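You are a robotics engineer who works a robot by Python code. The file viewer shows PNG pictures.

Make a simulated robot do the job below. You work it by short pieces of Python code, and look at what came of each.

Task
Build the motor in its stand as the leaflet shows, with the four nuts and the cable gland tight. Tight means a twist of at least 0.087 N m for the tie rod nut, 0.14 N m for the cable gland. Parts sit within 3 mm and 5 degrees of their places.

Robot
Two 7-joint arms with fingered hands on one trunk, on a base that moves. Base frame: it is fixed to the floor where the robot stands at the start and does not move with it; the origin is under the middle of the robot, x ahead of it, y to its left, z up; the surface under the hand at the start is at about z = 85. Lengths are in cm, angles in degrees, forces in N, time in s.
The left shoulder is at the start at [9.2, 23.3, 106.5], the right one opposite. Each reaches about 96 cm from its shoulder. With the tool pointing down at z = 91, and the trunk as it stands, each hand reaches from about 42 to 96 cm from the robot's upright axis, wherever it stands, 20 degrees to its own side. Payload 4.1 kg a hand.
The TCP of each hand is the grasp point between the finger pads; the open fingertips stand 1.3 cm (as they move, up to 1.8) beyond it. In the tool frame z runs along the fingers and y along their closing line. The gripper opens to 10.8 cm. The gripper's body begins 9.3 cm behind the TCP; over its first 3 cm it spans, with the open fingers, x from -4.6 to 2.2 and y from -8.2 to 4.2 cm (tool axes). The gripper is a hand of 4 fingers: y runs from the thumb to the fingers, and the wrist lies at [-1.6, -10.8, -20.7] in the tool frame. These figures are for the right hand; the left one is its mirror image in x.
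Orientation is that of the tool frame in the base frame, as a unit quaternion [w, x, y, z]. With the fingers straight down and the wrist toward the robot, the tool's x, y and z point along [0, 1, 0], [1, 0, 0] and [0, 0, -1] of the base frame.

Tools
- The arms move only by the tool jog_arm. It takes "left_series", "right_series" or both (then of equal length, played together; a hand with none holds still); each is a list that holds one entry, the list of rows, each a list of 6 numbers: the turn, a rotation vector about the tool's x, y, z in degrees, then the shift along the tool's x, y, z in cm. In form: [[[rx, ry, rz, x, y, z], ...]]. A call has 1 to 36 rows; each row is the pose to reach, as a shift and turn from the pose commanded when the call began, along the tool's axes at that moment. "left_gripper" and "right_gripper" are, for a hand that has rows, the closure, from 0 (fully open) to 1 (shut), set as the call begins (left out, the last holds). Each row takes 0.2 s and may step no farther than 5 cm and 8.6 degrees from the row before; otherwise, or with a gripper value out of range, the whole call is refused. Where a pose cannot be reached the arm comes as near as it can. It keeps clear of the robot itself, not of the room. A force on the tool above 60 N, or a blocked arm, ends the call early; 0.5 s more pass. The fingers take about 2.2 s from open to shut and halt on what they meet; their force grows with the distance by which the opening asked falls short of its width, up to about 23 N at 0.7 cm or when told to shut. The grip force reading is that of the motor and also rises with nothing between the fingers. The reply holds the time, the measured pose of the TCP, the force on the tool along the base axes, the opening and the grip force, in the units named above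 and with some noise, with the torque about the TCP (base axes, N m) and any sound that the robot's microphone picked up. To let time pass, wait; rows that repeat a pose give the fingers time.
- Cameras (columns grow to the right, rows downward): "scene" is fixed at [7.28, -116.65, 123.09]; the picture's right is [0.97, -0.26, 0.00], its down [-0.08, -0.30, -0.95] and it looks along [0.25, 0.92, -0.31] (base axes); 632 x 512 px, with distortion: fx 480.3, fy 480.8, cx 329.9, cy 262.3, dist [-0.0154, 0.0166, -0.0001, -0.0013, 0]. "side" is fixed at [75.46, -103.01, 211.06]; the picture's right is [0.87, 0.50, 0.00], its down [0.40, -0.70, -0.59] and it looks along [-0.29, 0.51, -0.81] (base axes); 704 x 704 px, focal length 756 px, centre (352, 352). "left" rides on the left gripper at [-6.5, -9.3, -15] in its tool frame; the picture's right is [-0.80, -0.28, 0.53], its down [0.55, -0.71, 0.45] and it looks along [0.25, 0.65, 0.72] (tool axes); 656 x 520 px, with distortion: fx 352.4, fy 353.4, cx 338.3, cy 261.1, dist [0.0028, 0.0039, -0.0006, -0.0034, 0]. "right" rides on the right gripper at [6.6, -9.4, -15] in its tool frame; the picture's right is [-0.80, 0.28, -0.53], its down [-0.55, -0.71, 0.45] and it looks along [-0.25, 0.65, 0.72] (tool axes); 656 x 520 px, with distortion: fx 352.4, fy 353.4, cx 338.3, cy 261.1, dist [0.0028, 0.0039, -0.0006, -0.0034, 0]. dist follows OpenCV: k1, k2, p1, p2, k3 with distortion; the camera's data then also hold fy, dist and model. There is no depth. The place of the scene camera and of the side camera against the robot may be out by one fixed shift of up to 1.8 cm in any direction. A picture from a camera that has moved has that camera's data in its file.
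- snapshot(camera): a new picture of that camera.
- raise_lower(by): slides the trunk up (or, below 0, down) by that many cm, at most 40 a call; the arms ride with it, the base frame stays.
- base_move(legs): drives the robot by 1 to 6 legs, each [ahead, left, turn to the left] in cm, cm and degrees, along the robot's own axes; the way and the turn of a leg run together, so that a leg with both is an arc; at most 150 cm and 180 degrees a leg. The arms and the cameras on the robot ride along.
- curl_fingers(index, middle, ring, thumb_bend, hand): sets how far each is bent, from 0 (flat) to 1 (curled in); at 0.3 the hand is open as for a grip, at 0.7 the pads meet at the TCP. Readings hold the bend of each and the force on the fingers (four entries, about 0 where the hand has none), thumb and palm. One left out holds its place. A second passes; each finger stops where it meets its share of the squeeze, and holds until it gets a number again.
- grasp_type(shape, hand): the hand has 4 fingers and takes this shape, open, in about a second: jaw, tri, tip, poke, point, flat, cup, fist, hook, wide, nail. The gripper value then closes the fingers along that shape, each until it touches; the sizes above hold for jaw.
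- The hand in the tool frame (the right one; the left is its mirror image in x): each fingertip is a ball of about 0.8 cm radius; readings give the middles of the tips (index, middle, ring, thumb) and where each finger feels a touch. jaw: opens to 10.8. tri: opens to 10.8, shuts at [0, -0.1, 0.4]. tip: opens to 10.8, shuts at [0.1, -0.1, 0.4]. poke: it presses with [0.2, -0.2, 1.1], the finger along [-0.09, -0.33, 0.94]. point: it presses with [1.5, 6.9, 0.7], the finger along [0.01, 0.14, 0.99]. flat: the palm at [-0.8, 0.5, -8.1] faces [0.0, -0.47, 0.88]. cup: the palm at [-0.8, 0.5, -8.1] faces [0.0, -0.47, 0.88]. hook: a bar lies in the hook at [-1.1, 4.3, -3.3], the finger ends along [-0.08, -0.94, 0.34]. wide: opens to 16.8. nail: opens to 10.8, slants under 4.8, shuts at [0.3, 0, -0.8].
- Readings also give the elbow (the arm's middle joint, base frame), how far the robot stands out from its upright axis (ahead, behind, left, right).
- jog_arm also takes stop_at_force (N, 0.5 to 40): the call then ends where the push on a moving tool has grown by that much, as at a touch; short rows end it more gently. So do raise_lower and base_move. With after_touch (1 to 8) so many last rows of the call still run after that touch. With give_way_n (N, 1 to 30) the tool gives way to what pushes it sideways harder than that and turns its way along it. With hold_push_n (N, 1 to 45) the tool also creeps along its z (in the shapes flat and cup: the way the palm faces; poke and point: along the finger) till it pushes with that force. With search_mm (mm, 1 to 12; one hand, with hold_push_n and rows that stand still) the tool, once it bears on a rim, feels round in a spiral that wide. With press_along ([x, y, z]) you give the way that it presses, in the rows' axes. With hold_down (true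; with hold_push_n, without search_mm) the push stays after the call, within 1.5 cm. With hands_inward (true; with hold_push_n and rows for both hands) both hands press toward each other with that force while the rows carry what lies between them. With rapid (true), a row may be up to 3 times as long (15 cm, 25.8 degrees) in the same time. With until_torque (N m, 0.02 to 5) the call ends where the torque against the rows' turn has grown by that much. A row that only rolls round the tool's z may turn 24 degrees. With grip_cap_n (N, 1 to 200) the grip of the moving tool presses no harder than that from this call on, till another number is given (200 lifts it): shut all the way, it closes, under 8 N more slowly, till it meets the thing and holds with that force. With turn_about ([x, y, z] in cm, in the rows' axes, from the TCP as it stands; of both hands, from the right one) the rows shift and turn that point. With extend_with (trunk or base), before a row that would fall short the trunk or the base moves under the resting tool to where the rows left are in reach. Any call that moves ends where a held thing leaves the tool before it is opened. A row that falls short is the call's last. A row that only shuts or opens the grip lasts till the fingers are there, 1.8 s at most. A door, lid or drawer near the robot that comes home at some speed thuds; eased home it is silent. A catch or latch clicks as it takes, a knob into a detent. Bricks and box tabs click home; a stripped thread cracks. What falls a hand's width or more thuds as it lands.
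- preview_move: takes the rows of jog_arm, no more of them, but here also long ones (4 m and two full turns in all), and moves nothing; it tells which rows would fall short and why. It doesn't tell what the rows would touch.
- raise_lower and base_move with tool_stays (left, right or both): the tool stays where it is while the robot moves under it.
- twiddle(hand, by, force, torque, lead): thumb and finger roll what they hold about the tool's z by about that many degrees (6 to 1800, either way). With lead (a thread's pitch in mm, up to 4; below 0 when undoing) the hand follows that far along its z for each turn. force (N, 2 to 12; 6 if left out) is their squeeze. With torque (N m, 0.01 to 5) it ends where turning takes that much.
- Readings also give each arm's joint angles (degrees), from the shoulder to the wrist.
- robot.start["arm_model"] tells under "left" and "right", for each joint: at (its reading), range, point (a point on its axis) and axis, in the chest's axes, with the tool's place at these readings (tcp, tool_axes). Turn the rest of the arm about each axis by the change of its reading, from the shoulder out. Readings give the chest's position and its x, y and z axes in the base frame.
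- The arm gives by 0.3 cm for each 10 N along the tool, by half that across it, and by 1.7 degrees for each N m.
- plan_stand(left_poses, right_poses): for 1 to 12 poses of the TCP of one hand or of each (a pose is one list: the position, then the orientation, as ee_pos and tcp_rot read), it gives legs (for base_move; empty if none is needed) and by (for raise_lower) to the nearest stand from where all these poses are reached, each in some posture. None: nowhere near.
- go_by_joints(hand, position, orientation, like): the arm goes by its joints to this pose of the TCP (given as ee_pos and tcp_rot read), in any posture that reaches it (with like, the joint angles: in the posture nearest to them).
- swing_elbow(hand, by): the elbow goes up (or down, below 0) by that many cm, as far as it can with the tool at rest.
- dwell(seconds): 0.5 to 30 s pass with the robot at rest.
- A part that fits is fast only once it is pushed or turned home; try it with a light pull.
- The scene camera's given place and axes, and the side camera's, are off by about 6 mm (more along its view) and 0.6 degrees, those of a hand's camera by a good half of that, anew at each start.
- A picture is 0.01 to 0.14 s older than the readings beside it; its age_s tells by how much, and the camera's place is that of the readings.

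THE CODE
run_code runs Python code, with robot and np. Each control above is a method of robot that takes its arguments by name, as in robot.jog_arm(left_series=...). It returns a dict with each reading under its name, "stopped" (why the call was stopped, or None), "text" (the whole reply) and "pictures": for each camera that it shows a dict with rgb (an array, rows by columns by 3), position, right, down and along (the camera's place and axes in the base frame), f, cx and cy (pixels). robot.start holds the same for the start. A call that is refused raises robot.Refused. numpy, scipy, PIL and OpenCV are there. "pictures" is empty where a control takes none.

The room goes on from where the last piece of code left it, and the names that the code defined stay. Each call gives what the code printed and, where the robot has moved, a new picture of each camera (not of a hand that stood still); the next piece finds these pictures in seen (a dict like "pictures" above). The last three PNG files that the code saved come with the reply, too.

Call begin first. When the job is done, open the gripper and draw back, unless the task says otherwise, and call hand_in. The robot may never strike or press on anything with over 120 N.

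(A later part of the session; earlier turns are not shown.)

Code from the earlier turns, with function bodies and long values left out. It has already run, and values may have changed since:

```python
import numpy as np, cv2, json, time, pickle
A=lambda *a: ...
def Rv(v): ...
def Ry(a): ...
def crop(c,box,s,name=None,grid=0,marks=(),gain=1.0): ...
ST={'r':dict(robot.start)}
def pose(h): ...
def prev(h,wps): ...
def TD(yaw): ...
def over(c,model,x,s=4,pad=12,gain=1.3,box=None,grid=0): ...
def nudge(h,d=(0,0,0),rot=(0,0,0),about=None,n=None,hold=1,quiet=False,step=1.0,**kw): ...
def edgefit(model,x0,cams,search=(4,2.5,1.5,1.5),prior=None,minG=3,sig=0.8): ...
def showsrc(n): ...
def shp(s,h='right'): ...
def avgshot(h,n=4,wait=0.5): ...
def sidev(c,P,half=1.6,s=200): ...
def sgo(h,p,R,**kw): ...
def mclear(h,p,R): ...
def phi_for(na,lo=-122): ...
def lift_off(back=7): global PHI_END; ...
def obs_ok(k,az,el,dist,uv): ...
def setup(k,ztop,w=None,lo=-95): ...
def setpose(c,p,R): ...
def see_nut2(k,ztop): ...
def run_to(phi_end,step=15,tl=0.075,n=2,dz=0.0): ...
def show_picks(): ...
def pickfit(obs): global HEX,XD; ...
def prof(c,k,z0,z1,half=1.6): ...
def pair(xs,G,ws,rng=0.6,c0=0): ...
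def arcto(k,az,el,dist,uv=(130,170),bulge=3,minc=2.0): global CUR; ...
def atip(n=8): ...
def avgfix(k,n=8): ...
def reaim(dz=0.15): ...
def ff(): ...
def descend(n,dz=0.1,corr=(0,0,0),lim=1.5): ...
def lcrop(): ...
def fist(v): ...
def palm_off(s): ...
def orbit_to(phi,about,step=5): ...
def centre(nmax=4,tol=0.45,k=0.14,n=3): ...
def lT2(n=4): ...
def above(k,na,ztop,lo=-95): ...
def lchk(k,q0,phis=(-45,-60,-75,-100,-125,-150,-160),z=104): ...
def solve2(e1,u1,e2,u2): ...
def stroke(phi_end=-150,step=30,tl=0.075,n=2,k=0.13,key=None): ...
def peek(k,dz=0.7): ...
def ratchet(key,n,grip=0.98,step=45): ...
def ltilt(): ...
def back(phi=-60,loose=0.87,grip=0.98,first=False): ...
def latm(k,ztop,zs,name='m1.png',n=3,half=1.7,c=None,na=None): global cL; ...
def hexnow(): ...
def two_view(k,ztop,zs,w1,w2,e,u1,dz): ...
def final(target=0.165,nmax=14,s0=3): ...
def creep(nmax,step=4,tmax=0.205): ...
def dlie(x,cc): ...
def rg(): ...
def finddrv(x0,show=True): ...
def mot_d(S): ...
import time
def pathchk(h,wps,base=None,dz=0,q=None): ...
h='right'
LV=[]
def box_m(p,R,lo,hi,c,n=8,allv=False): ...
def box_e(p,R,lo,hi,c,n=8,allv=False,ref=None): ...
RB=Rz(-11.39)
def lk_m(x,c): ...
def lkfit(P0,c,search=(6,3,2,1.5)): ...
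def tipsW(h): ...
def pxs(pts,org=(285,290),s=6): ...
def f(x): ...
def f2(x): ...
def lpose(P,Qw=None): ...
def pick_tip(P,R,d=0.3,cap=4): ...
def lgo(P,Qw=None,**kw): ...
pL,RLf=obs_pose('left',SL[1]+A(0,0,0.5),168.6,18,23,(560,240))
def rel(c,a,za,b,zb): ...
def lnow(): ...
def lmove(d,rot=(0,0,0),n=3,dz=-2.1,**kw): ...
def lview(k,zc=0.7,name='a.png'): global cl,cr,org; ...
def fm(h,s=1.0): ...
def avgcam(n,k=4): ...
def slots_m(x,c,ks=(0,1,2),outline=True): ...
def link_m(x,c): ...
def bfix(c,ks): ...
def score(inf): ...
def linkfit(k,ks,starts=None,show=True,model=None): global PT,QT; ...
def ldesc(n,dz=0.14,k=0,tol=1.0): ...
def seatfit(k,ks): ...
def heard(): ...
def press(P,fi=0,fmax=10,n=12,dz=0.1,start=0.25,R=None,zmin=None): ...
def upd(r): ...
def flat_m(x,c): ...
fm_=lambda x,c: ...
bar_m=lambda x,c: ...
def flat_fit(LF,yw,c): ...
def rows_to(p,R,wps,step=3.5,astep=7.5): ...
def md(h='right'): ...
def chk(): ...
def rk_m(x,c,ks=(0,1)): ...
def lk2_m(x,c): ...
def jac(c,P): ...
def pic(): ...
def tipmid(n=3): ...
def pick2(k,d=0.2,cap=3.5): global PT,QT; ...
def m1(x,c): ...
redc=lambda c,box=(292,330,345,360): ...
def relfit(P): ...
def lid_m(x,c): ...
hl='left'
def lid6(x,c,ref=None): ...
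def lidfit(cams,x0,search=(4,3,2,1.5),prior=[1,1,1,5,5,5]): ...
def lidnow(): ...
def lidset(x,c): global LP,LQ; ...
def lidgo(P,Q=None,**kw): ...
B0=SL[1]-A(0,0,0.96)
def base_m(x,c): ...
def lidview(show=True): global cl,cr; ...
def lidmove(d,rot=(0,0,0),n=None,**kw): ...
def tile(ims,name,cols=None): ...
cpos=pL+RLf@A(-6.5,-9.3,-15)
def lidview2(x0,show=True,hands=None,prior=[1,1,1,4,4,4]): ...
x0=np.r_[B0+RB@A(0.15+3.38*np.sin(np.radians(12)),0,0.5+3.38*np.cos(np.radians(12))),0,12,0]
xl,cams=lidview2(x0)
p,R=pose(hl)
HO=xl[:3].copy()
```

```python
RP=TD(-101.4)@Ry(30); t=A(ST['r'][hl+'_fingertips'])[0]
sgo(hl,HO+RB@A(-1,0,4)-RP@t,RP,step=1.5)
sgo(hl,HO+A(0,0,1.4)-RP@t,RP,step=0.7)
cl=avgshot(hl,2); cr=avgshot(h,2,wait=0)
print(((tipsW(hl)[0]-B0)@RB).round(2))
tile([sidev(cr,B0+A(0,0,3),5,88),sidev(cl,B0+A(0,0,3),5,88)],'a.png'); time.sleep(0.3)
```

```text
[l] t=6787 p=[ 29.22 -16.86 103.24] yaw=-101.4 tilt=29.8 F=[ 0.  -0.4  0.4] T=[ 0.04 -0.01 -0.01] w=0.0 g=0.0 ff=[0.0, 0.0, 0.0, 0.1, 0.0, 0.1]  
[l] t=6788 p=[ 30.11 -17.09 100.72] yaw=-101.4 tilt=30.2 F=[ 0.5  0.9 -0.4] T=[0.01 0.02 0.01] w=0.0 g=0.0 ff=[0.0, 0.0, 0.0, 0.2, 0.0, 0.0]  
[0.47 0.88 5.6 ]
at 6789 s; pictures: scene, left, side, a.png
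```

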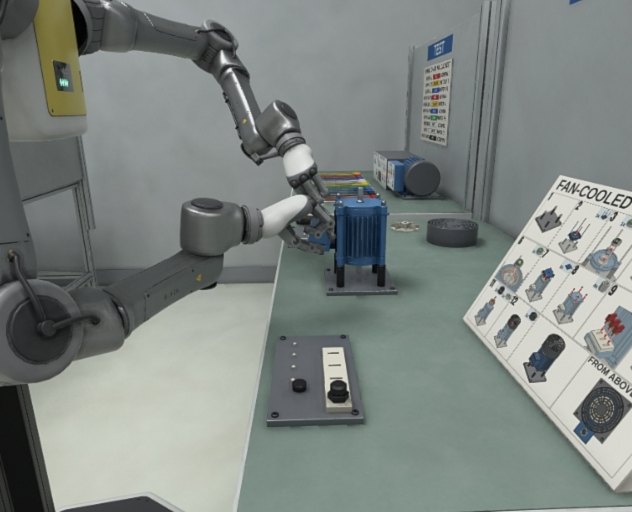

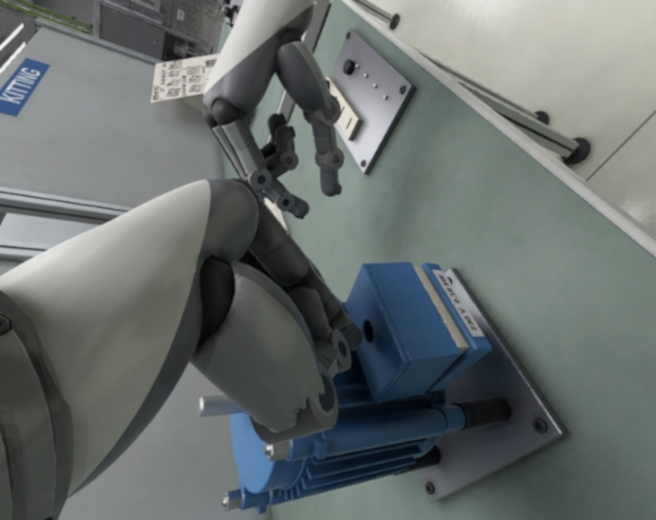

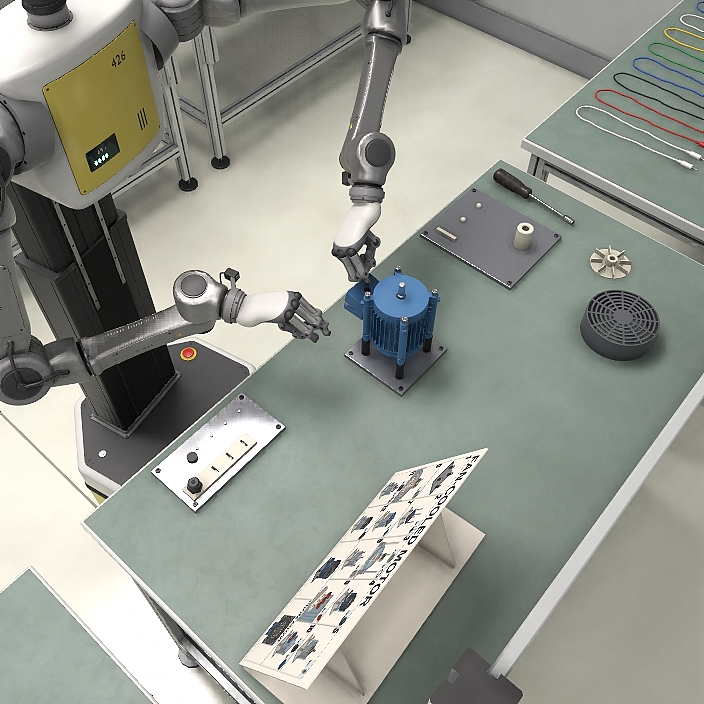

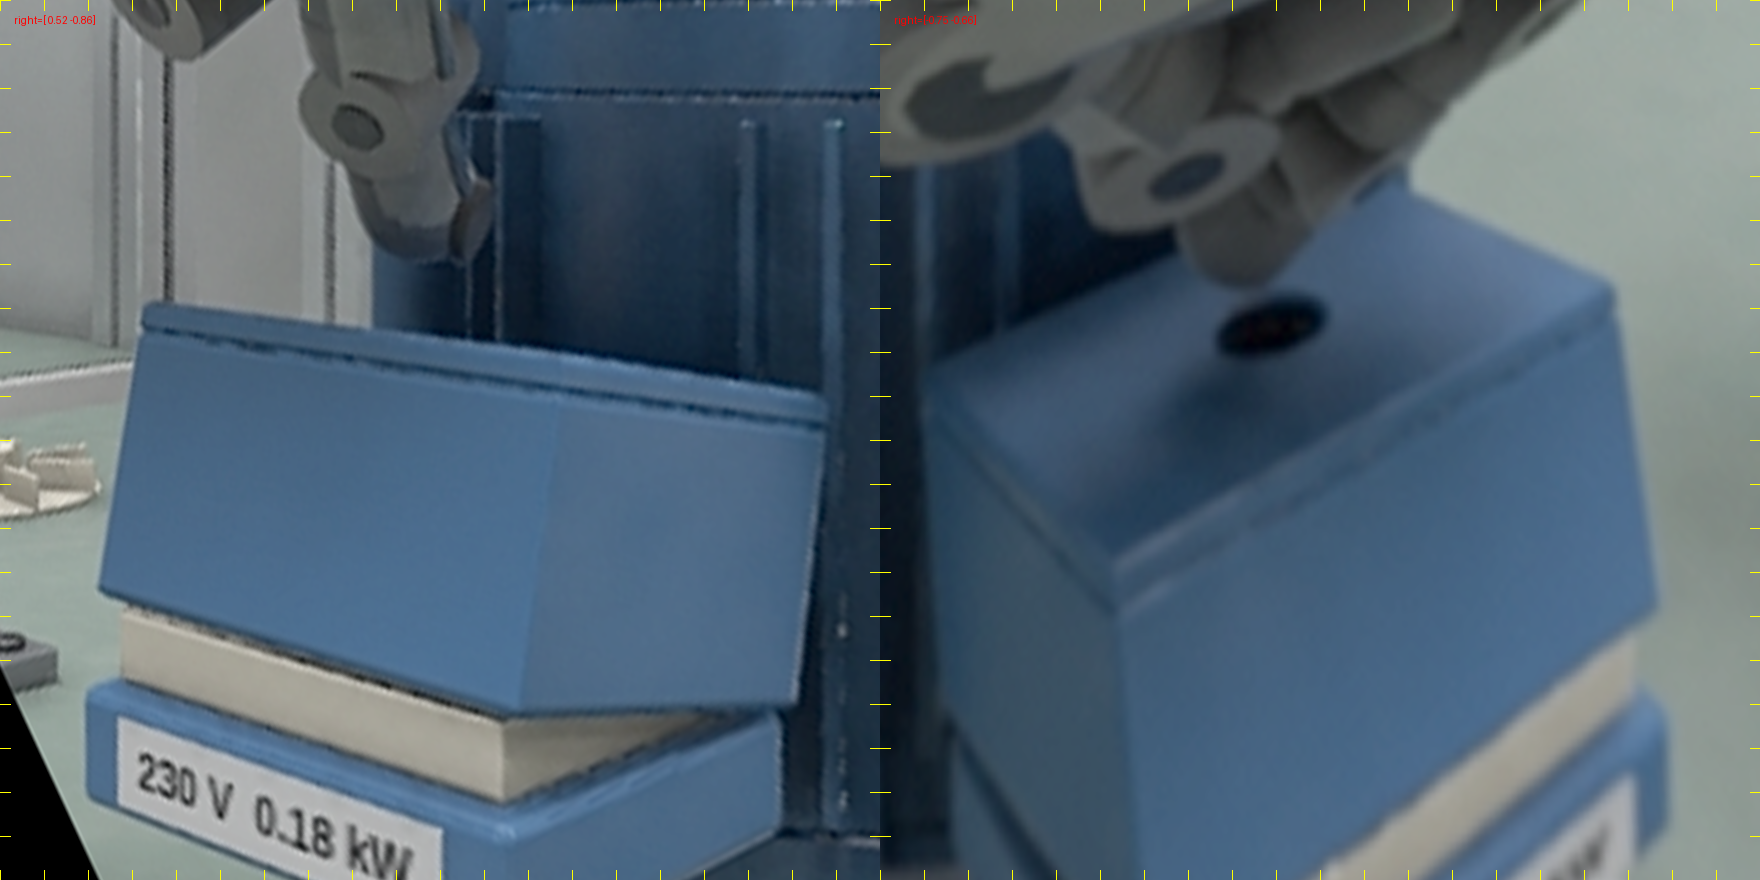

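```python
def tipgo(hh,P,fi=0,tol=0.06,it=4,step=0.5):
    for i in range(it):
        d=A(P)-tipsW(hh)[fi]
        if np.linalg.norm(d)<tol: break
        nudge(hh,d,step=step,hold=2,quiet=True)
    return tipsW(hh)[fi]-A(P)
print(tipgo(hl,B0+RB@A(0.72,0.05,5.1)))
f0=fm(hl,1.0); print(f0)
for i in range(8):
    r=nudge(hl,(0,0,-0.1),n=1,hold=3,quiet=True); f_=A(r[hl+'_wrist_force'])-f0
    print(i,((tipsW(hl)[0]-B0)@RB).round(2),(f_@RB).round(1),r[hl+'_finger forces'][0])
    if r[hl+'_finger forces'][0]>0.5 or f_[2]>1.5: break
cl=avgshot(hl,2); cr=avgshot(h,2,wait=0)
tile([sidev(cr,B0+A(0,0,3),5,88),sidev(cl,B0+A(0,0,3),5,88)],'a.png'); time.sleep(0.3)
```

```text
[ 0.11  0.07 -0.08]
[-0.6 -0.5 -0.9]
0 [0.69 0.12 5.  ] [-0.  -0.3  1.4] 0.0
1 [0.66 0.04 4.88] [-0.   0.2  0.7] 0.0
2 [0.68 0.13 4.79] [-0.2 -0.7  0.9] 0.1
3 [ 0.81 -0.05  4.67] [1.9 1.1 3.9] 0.1
at 6798 s; pictures: scene, left, side, a.png
```

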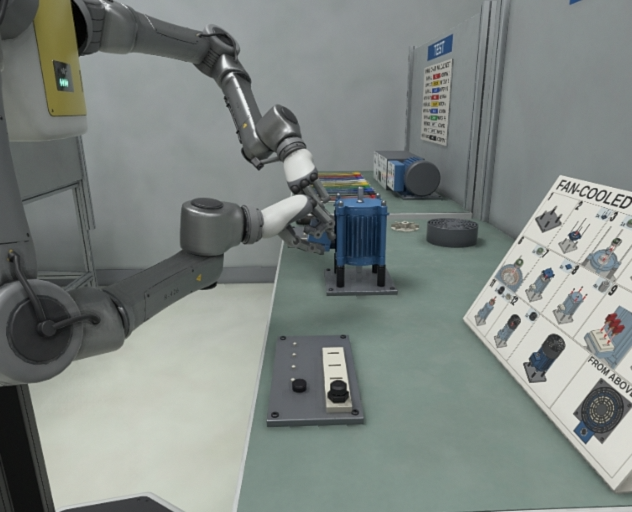

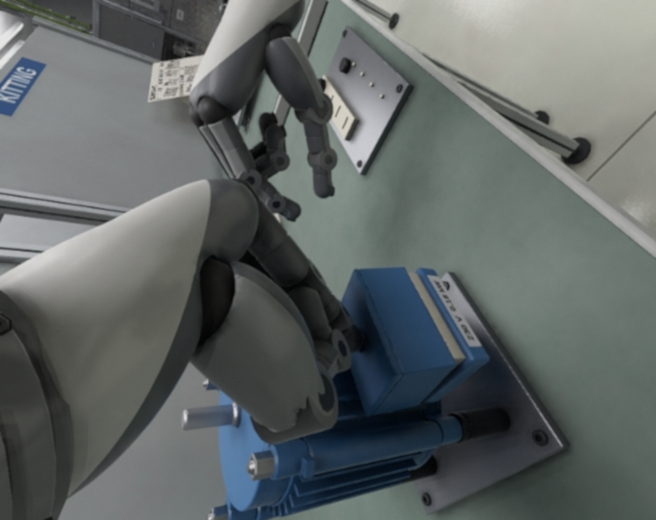

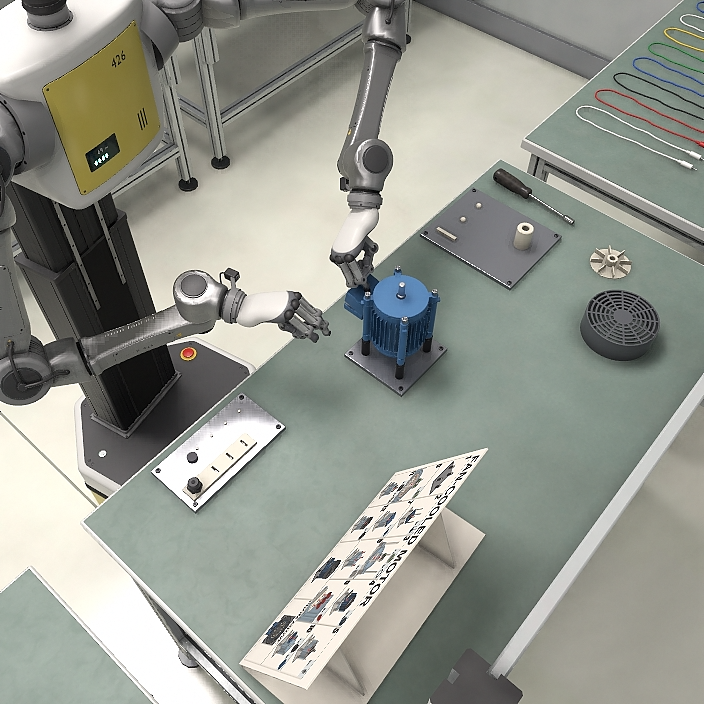

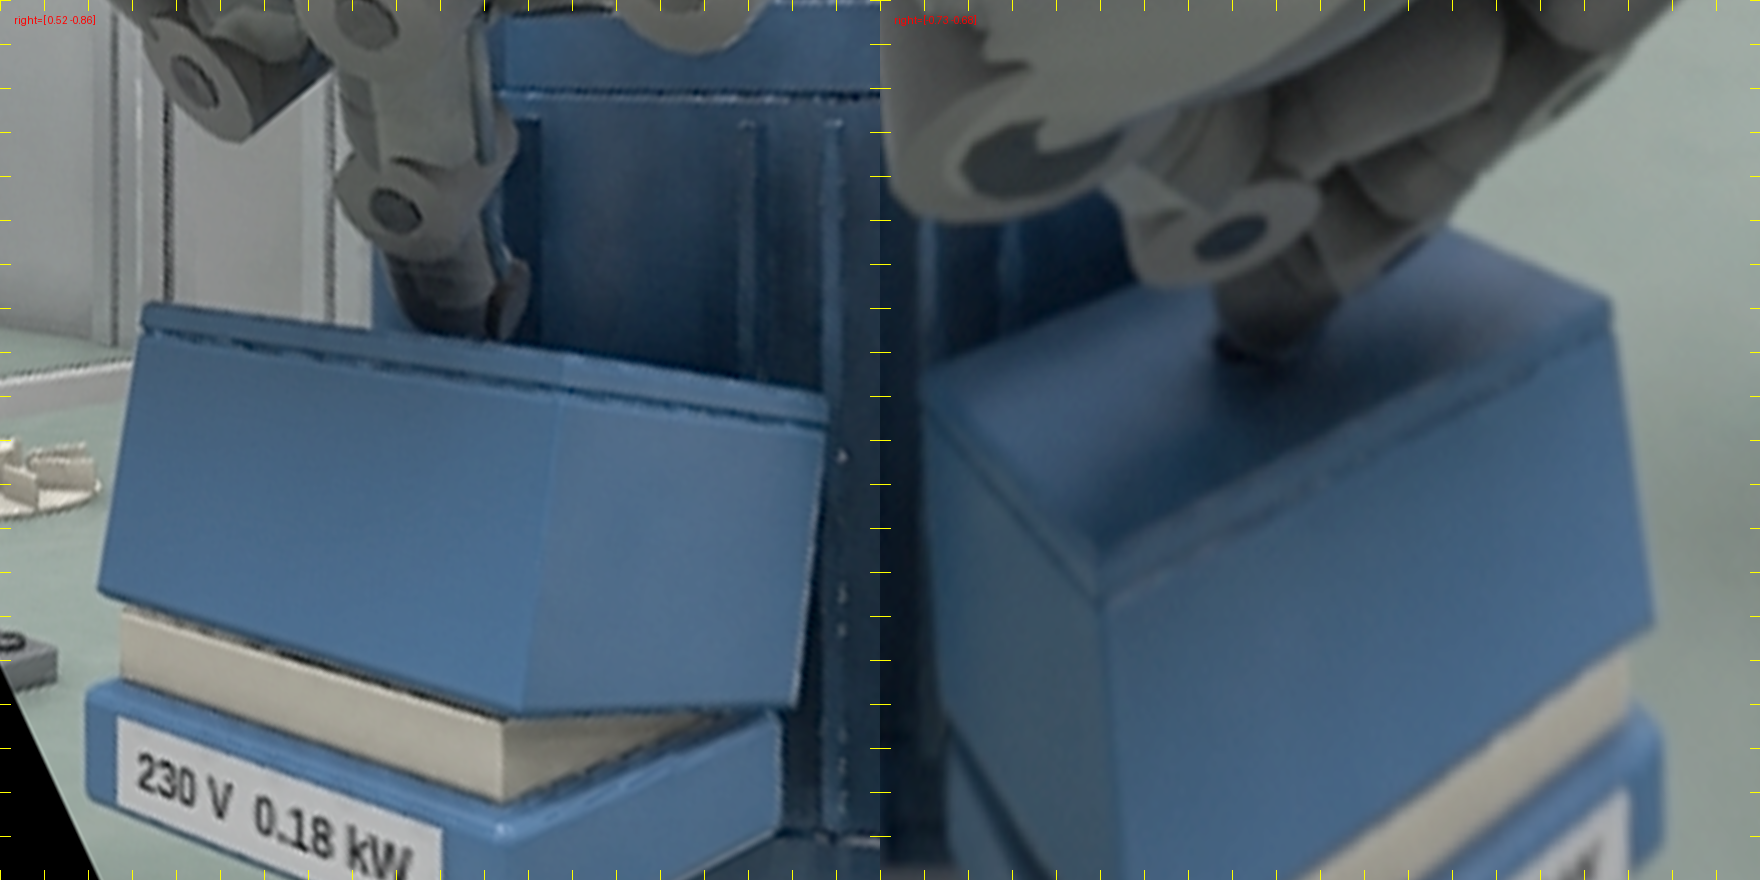

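```python
ims=[]
for i in range(6):
    r=nudge(hl,RB@A(-0.11,0,-0.02),n=1,hold=3,quiet=True); f_=A(r[hl+'_wrist_force'])-f0
    print(i,((tipsW(hl)[0]-B0)@RB).round(2),(f_@RB).round(1),r[hl+'_finger forces'][0])
    cr=avgshot(h,1,wait=0); ims.append(sidev(cr,B0+A(0,0,2),5,60))
    if np.linalg.norm(f_)>9: break
tile(ims,'a.png',3); time.sleep(0.3)
```

```text
0 [0.4 0.2 4.7] [0.2 0.4 1.3] 0.1
1 [0.46 0.09 4.55] [ 1.2  1.6 12.5] 0.0
at 6800 s; pictures: scene, side, a.png
```

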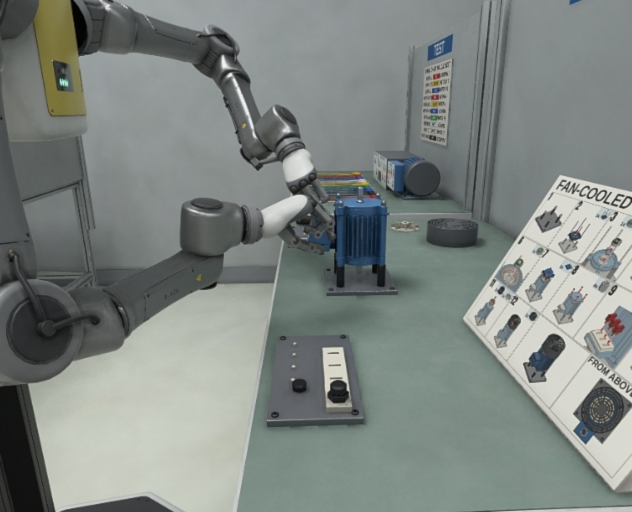

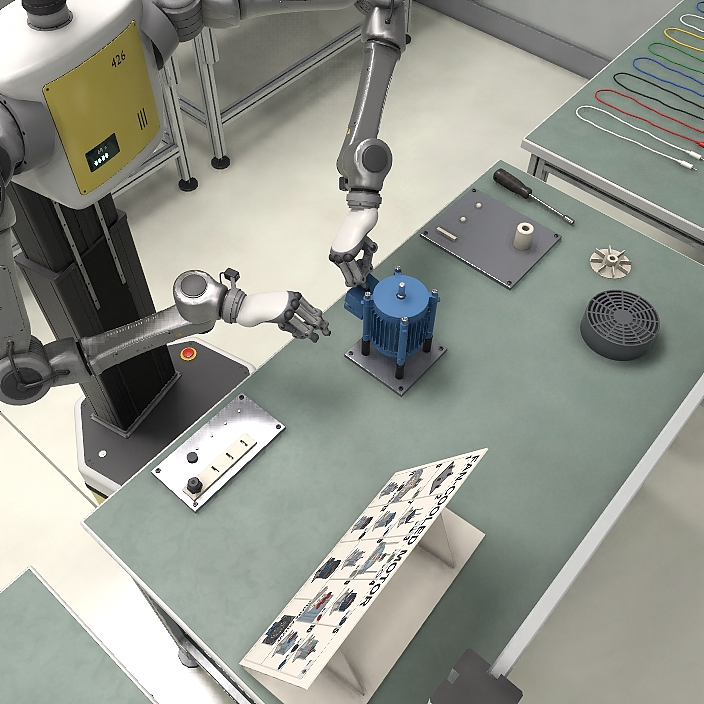

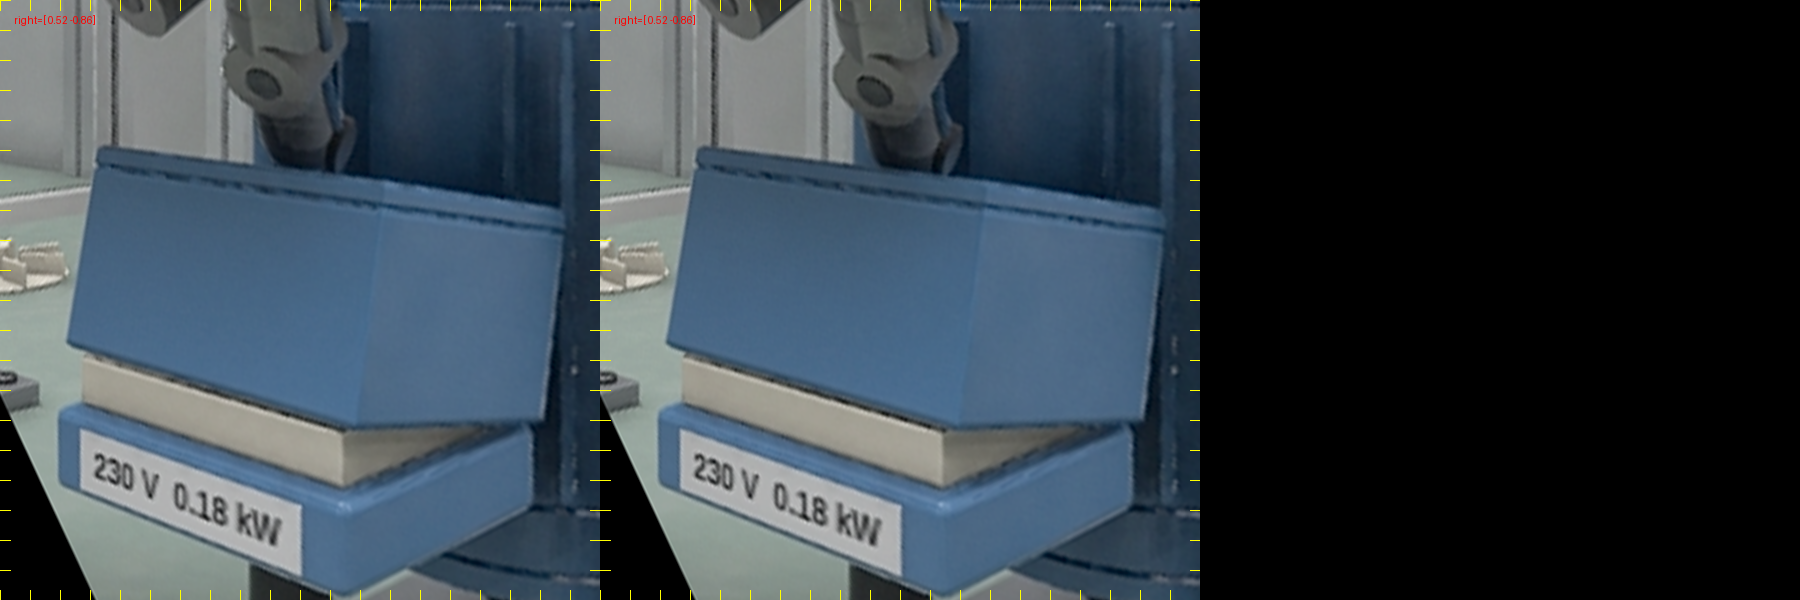

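```python
for i in range(3):
    f_=fm(hl,1.0)-f0; print((f_@RB).round(1),ST['r'][hl+'_finger forces'],ST['r'][hl+'_torque'],((tipsW(hl)[0]-B0)@RB).round(2), ST['last'].get(hl+'_touch'))
print(ST['last']['text'][:1500])
```

```text
[ 0.4 -0.   1.5] [0.2, 0.0, 0.1, 0.0, 0.1, 0.1] [0.04, 0.02, 0.01] [ 0.41 -0.06  4.54] None
[1.1 0.6 2.2] [0.2, 0.0, 0.1, 0.1, 0.0, 0.0] [0.06, 0.03, 0.03] [ 0.45 -0.25  4.7 ] None
[ 0.9 -0.2  1.9] [0.2, 0.0, 0.0, 0.0, 0.0, 0.1] [0.03, 0.06, 0.01] [ 0.45 -0.23  4.68] None
clock: 6802.8
left_ee_pos: [29.9, -17.81, 99.78]
left_tcp_rot: [0.026, 0.96, -0.096, 0.26]
left_wrist_force: [0.2, -0.9, 1.0]
left_mean force: [0.12, -0.34, 1.58]
left_torque: [0.03, 0.06, 0.01]
left_gripper_width: 0.0
left_grip_force: 0.1
left_shape: poke
left_bend: [0.71, 0.93, 0.95, 1.0]
left_finger forces: [0.2, 0.0, 0.0, 0.0, 0.0, 0.1]
left_fingertips: [[-0.24, 0.13, 0.27], [0.92, -0.38, -5.11], [2.69, -0.74, -5.92], [-0.57, -0.36, -4.41]]
left_joint angles: [71.2, 63.5, -110.4, 117.9, 6.5, -9.1, 20.6]
left_elbow: [10.86, 20.83, 136.27]
right_ee_pos: [27.57, -31.29, 98.4]
right_tcp_rot: [0.239, 0.555, 0.731, 0.318]
right_wrist_force: [0.5, -0.1, -0.1]
right_mean force: [-0.02, -0.09, -0.29]
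right_torque: [0.01, 0.02, 0.02]
right_gripper_width: 1.75
right_grip_force: 0.0
right_shape: tip
right_bend: [0.63, 0.93, 0.95, 0.63]
right_finger forces: [0.1, 0.0, 0.0, 0.1, 0.1, 0.1]
right_fingertips: [[0.07, 1.64, 0.43], [-0.9, -0.36, -5.04], [-2.7, -0.87, -5.86], [-0.01, -1.59, 0.35]]
right_joint angles: [4.0, 21.4, -54.2, 106.8, -64.2, -41.8, 81.6]
right_elbow: [-13.38, -65.42, 100.63]
trunk travel left (down, up): [-87.8, 6.2]
robot x, y, heading: [-25.24, -30.13, -0.1]
stands out: [56.6, 28.9, 59.4, 43.0]
chest position: [-24.84, -30.04, 137.12]
chest axes: [[1.0, -0.0023, -0.0029], [0.0023, 1.0, -0.0006], [0.0029, 0.0006, 1.0]]
stops so far: 1, the hardest at 96 N
at 6803 s; pictures: scene, side
```

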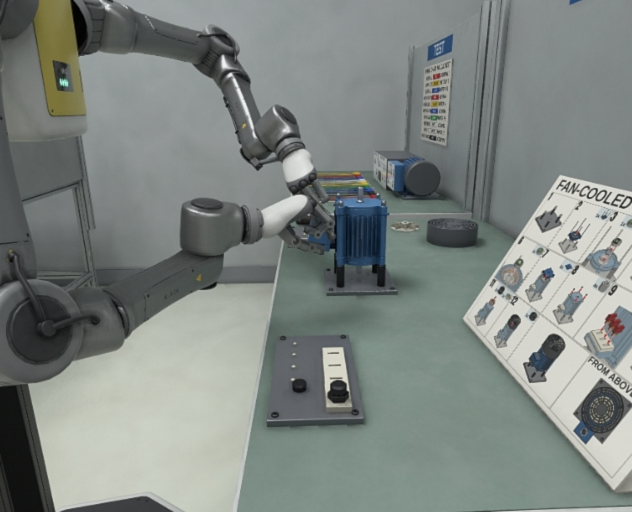

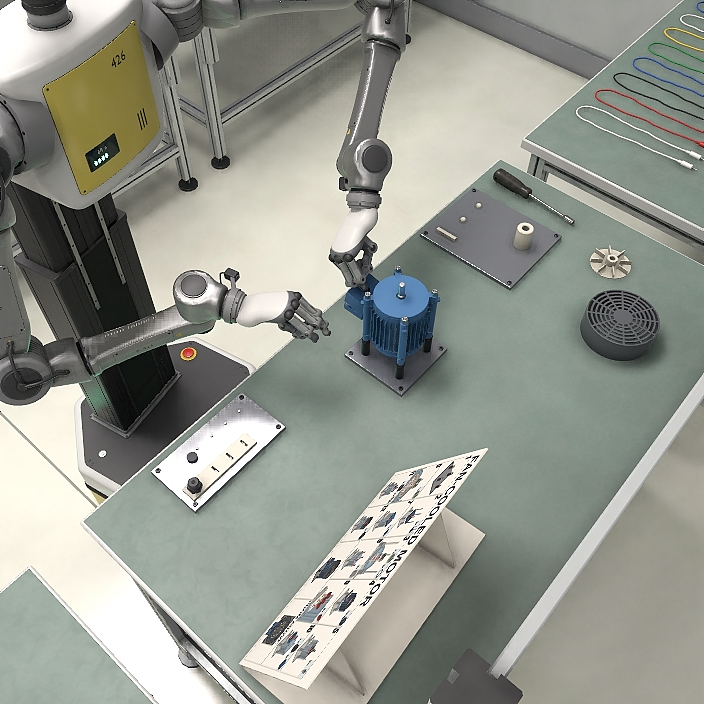

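```python
ims=[]
for i in range(6):
    r=nudge(hl,RB@A(-0.12,0,-0.04),n=1,hold=5,quiet=True); f_=A(r[hl+'_mean force'])-f0
    print(i,((tipsW(hl)[0]-B0)@RB).round(2),(f_@RB).round(1),r[hl+'_finger forces'][0])
    cr=avgshot(h,1,wait=0); ims.append(sidev(cr,B0+A(0,0,2),5,60))
    if np.linalg.norm(f_)>8: break
tile(ims,'a.png',3); time.sleep(0.3)
```

```text
0 [ 0.28 -0.25  4.69] [0.7 0.2 2.8] 0.2
1 [ 0.22 -0.16  4.53] [ 0.8 -0.4  3.4] 0.5
2 [ 0.07 -0.06  4.61] [ 1.1 -0.4  3.5] 0.4
3 [-0.18 -0.16  4.44] [0.7 0.3 1.4] 0.0
4 [-0.37 -0.04  4.54] [0.4 0.4 1.1] 0.1
5 [-0.35 -0.12  4.38] [0.8 0.7 1.4] 0.1
at 6813 s; pictures: scene, left, side, a.png
```

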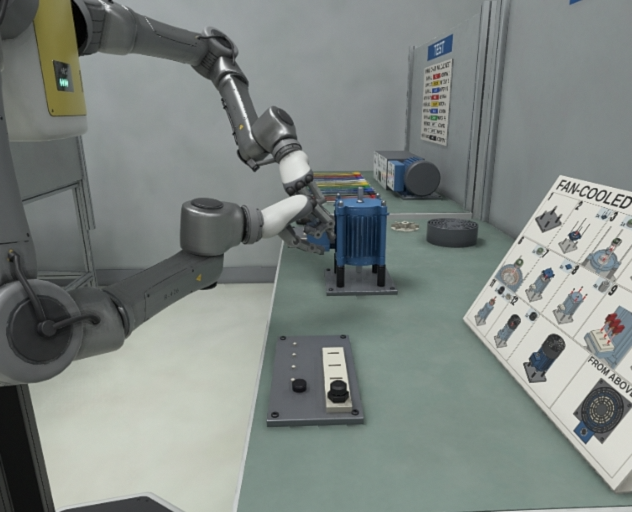

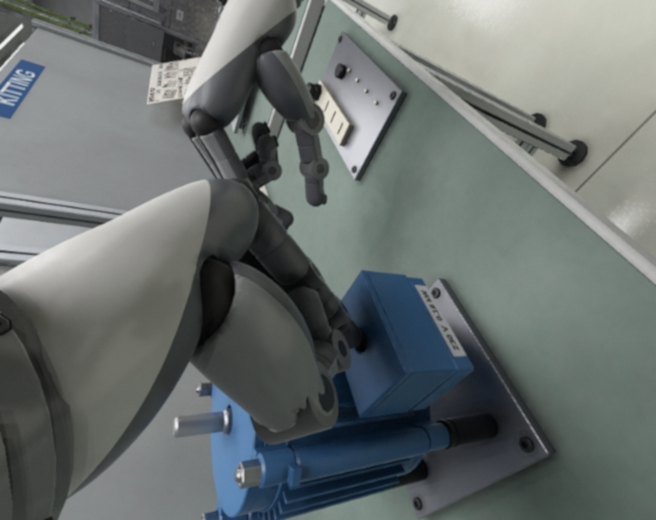

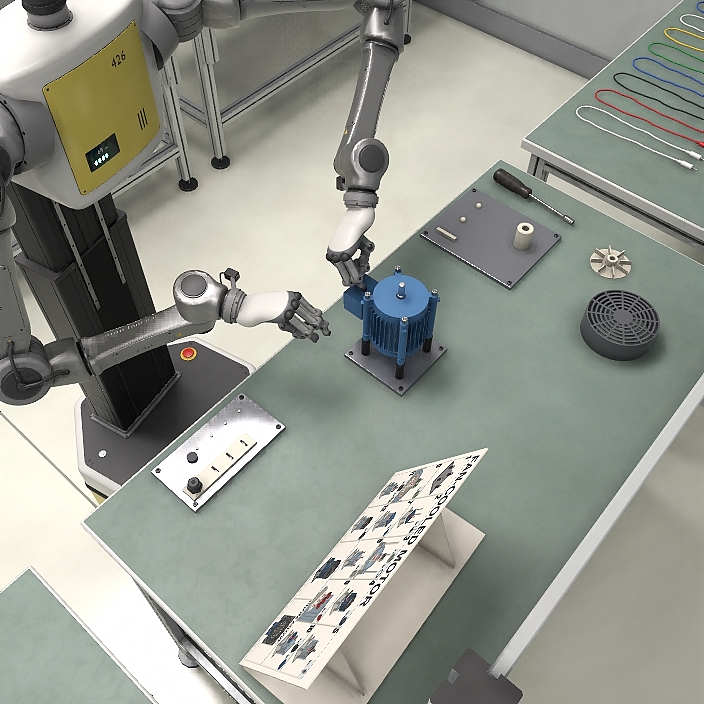

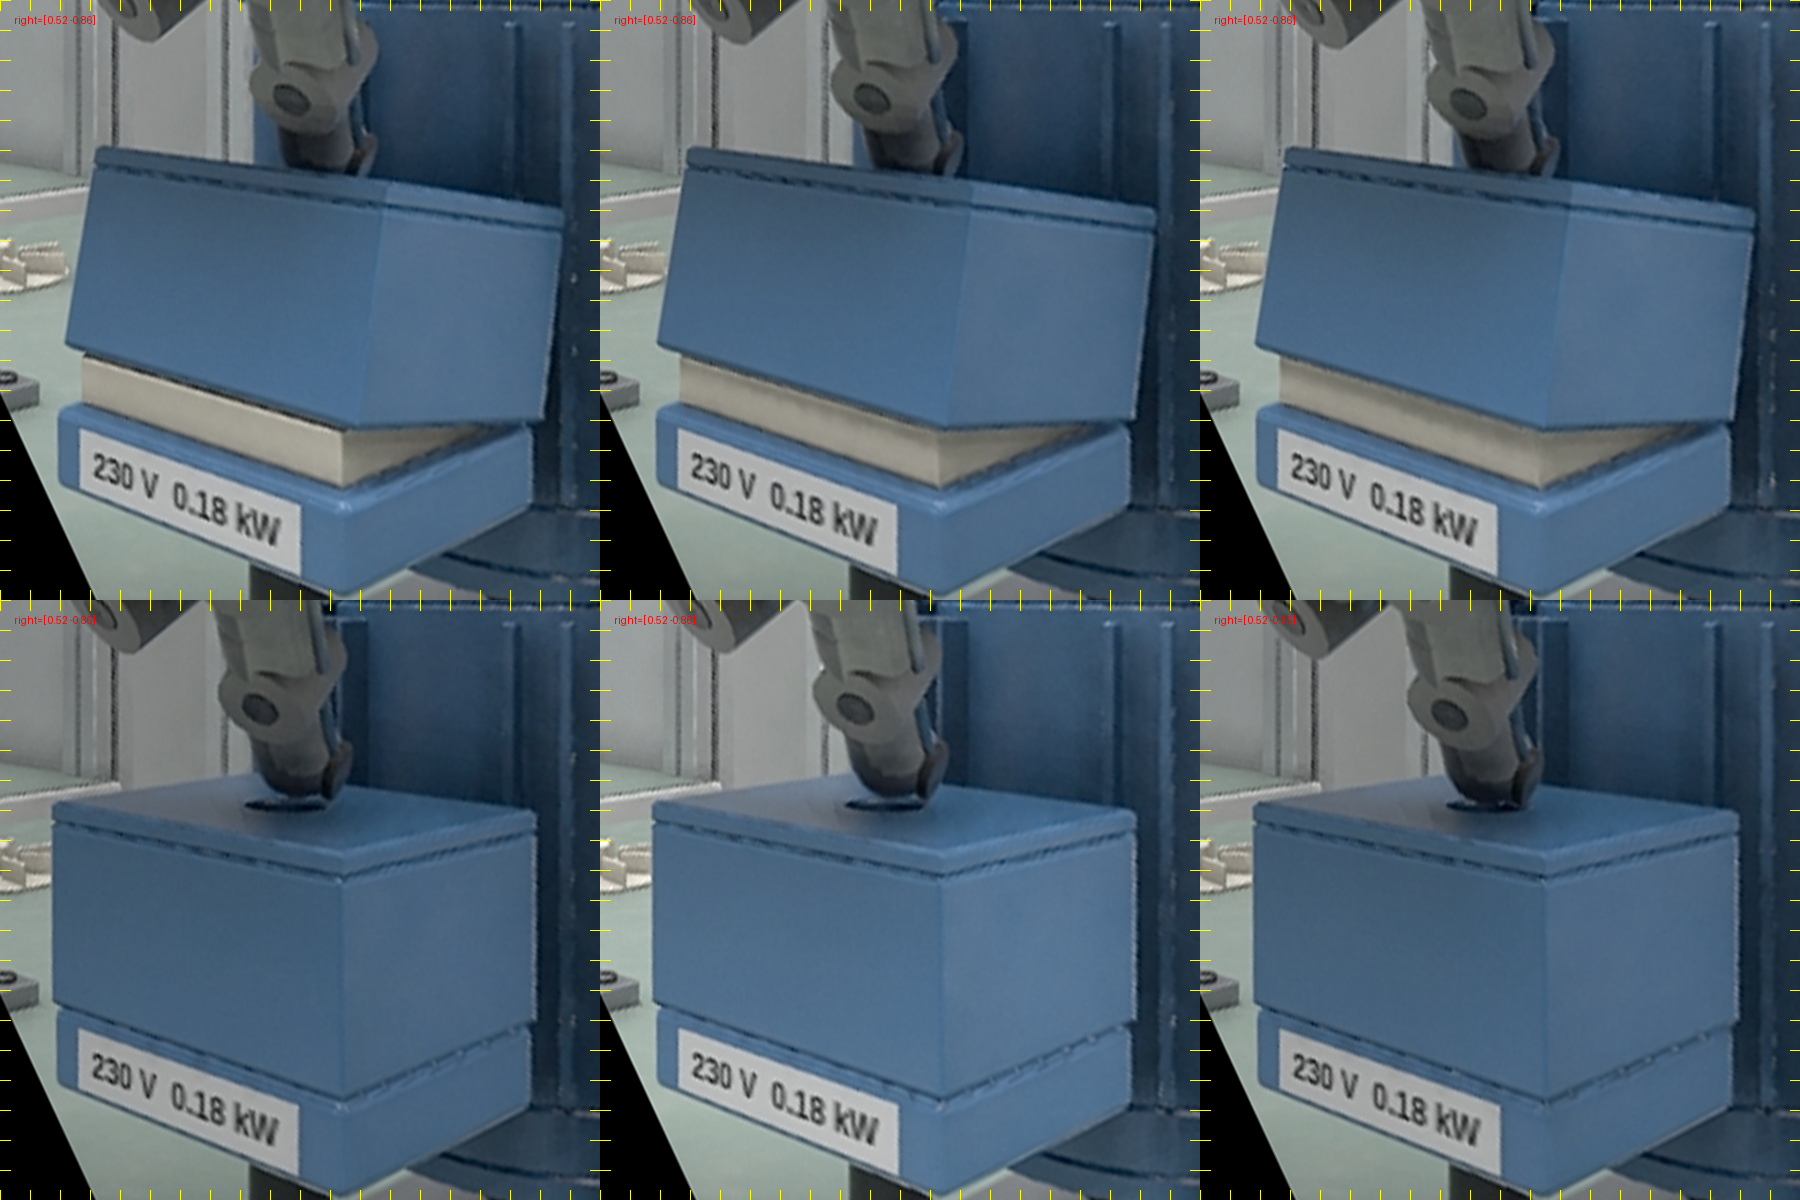

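```python
def pressH(hh,P,fi=0,fmax=10,n=12,dz=0.1,start=0.3):
    T=tipsW(hh)[fi]
    if T[2]<P[2]+0.8+start+0.3: nudge(hh,(0,0,P[2]+0.8+start+0.4-T[2]),step=0.4,quiet=True)
    d=A(P)-tipsW(hh)[fi]; d[2]=0; nudge(hh,d,step=0.5,quiet=True); tipgo(hh,A(P)+A(0,0,0.8+start),fi,tol=0.12,it=2); f0=fm(hh,1.0)
    for i in range(n):
        r=nudge(hh,(0,0,-dz),n=1,hold=4,quiet=True); f_=A(r[hh+'_mean force'])-f0; T=tipsW(hh)[fi]
        print(i,((T-P)@RB).round(2),'F',(f_@RB).round(1),'ff',r[hh+'_finger forces'][0],r.get('heard'))
        if f_[2]>fmax or r.get('heard'): break
pressH(hl,B0+RB@A(0.3,1.3,3.55),fmax=9)
cr=avgshot(h,2,wait=0); sidev(cr,B0+A(0,0,2),5,100).save('a.png'); time.sleep(0.3)
```

```text
0 [ 0.06 -0.06  1.05] F [ 0.6  0.  -1.1] ff 0.1 None
1 [-0.03 -0.13  0.87] F [ 0.3  0.3 -0. ] ff 0.0 None
2 [-0.06 -0.14  0.85] F [0.3 0.5 1.7] ff 0.1 None
   HEARD snap 6822.3
3 [-0.03  0.01  0.86] F [0.7 0.8 3.4] ff 7.2 snap
at 6822 s; pictures: scene, left, side, a.png
```

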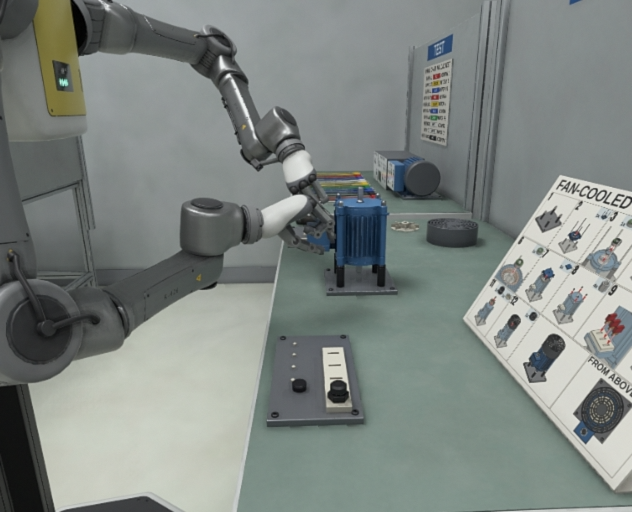

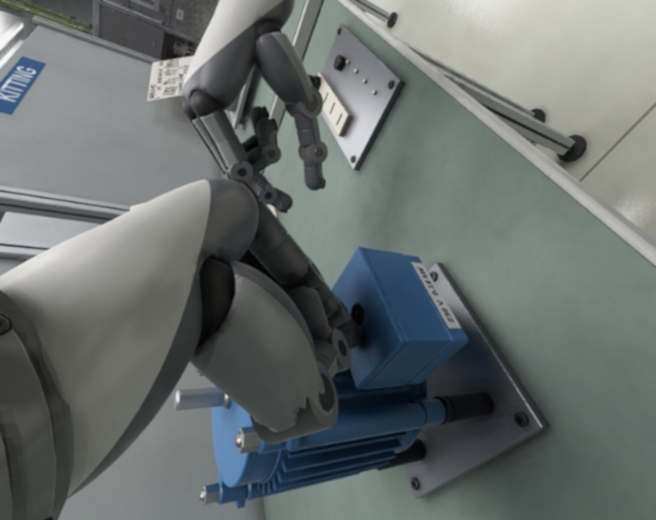

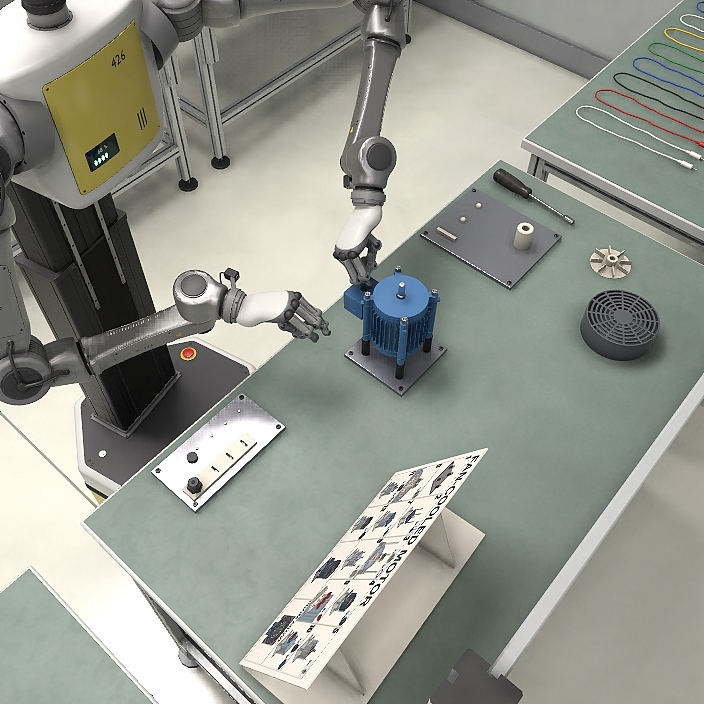

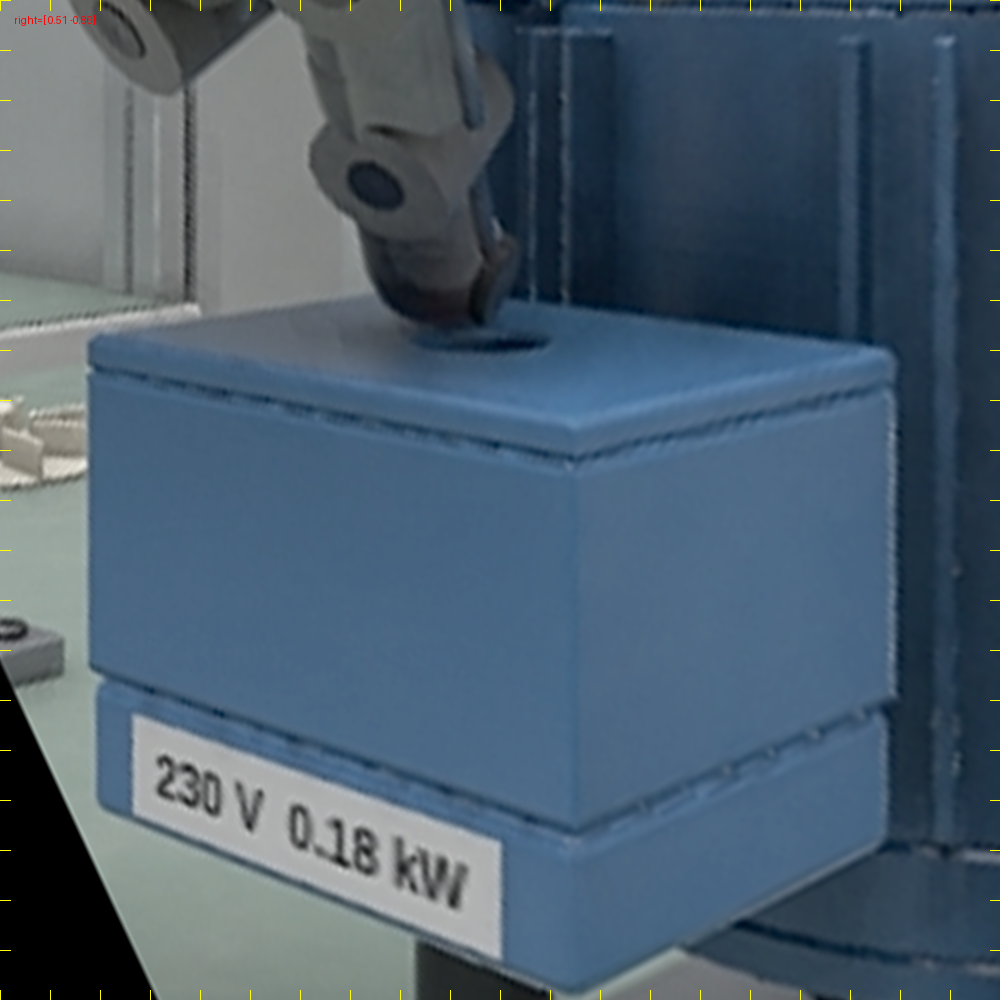

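```python
nudge(hl,(0,0,1.5),step=0.5,quiet=True)
p,R=pose(hl); sgo(hl,p+RB@A(-3,2,4),R,step=1.5)
xl,cams=lidview2(np.r_[B0+A(0,0,3.55),0,0,0])
print(xl)
tile([crop(c,(0,0,656,520),1.2) for c in LV],'b.png',3); time.sleep(0.3)
```

```text
[l] t=6825 p=[ 27.64 -13.92 104.73] yaw=-101.3 tilt=30.4 F=[ 0.7 -0.1  0.4] T=[ 0.   -0.04  0.01] w=0.0 g=0.1 ff=[0.0, 0.0, 0.0, 0.0, 0.0, 0.0]  
left base [-0.04  0.24 -0.01 -0.02] used 20/42 med 0.27px in 0.95
right base [-0.07  0.06 -0.07 -0.04] used 41/42 med 0.17px in 0.90
lid top [-0.16 -0.    3.64] bottom centre [-0.13  0.02  0.26] rot [ 0.3 -0.6 -0.1] used 248/264 med 0.31px in 0.74
[ 29.25 -17.58  98.39   0.34  -0.57  -0.1 ]
at 6825 s; pictures: scene, left, side, a.png, b.png
```

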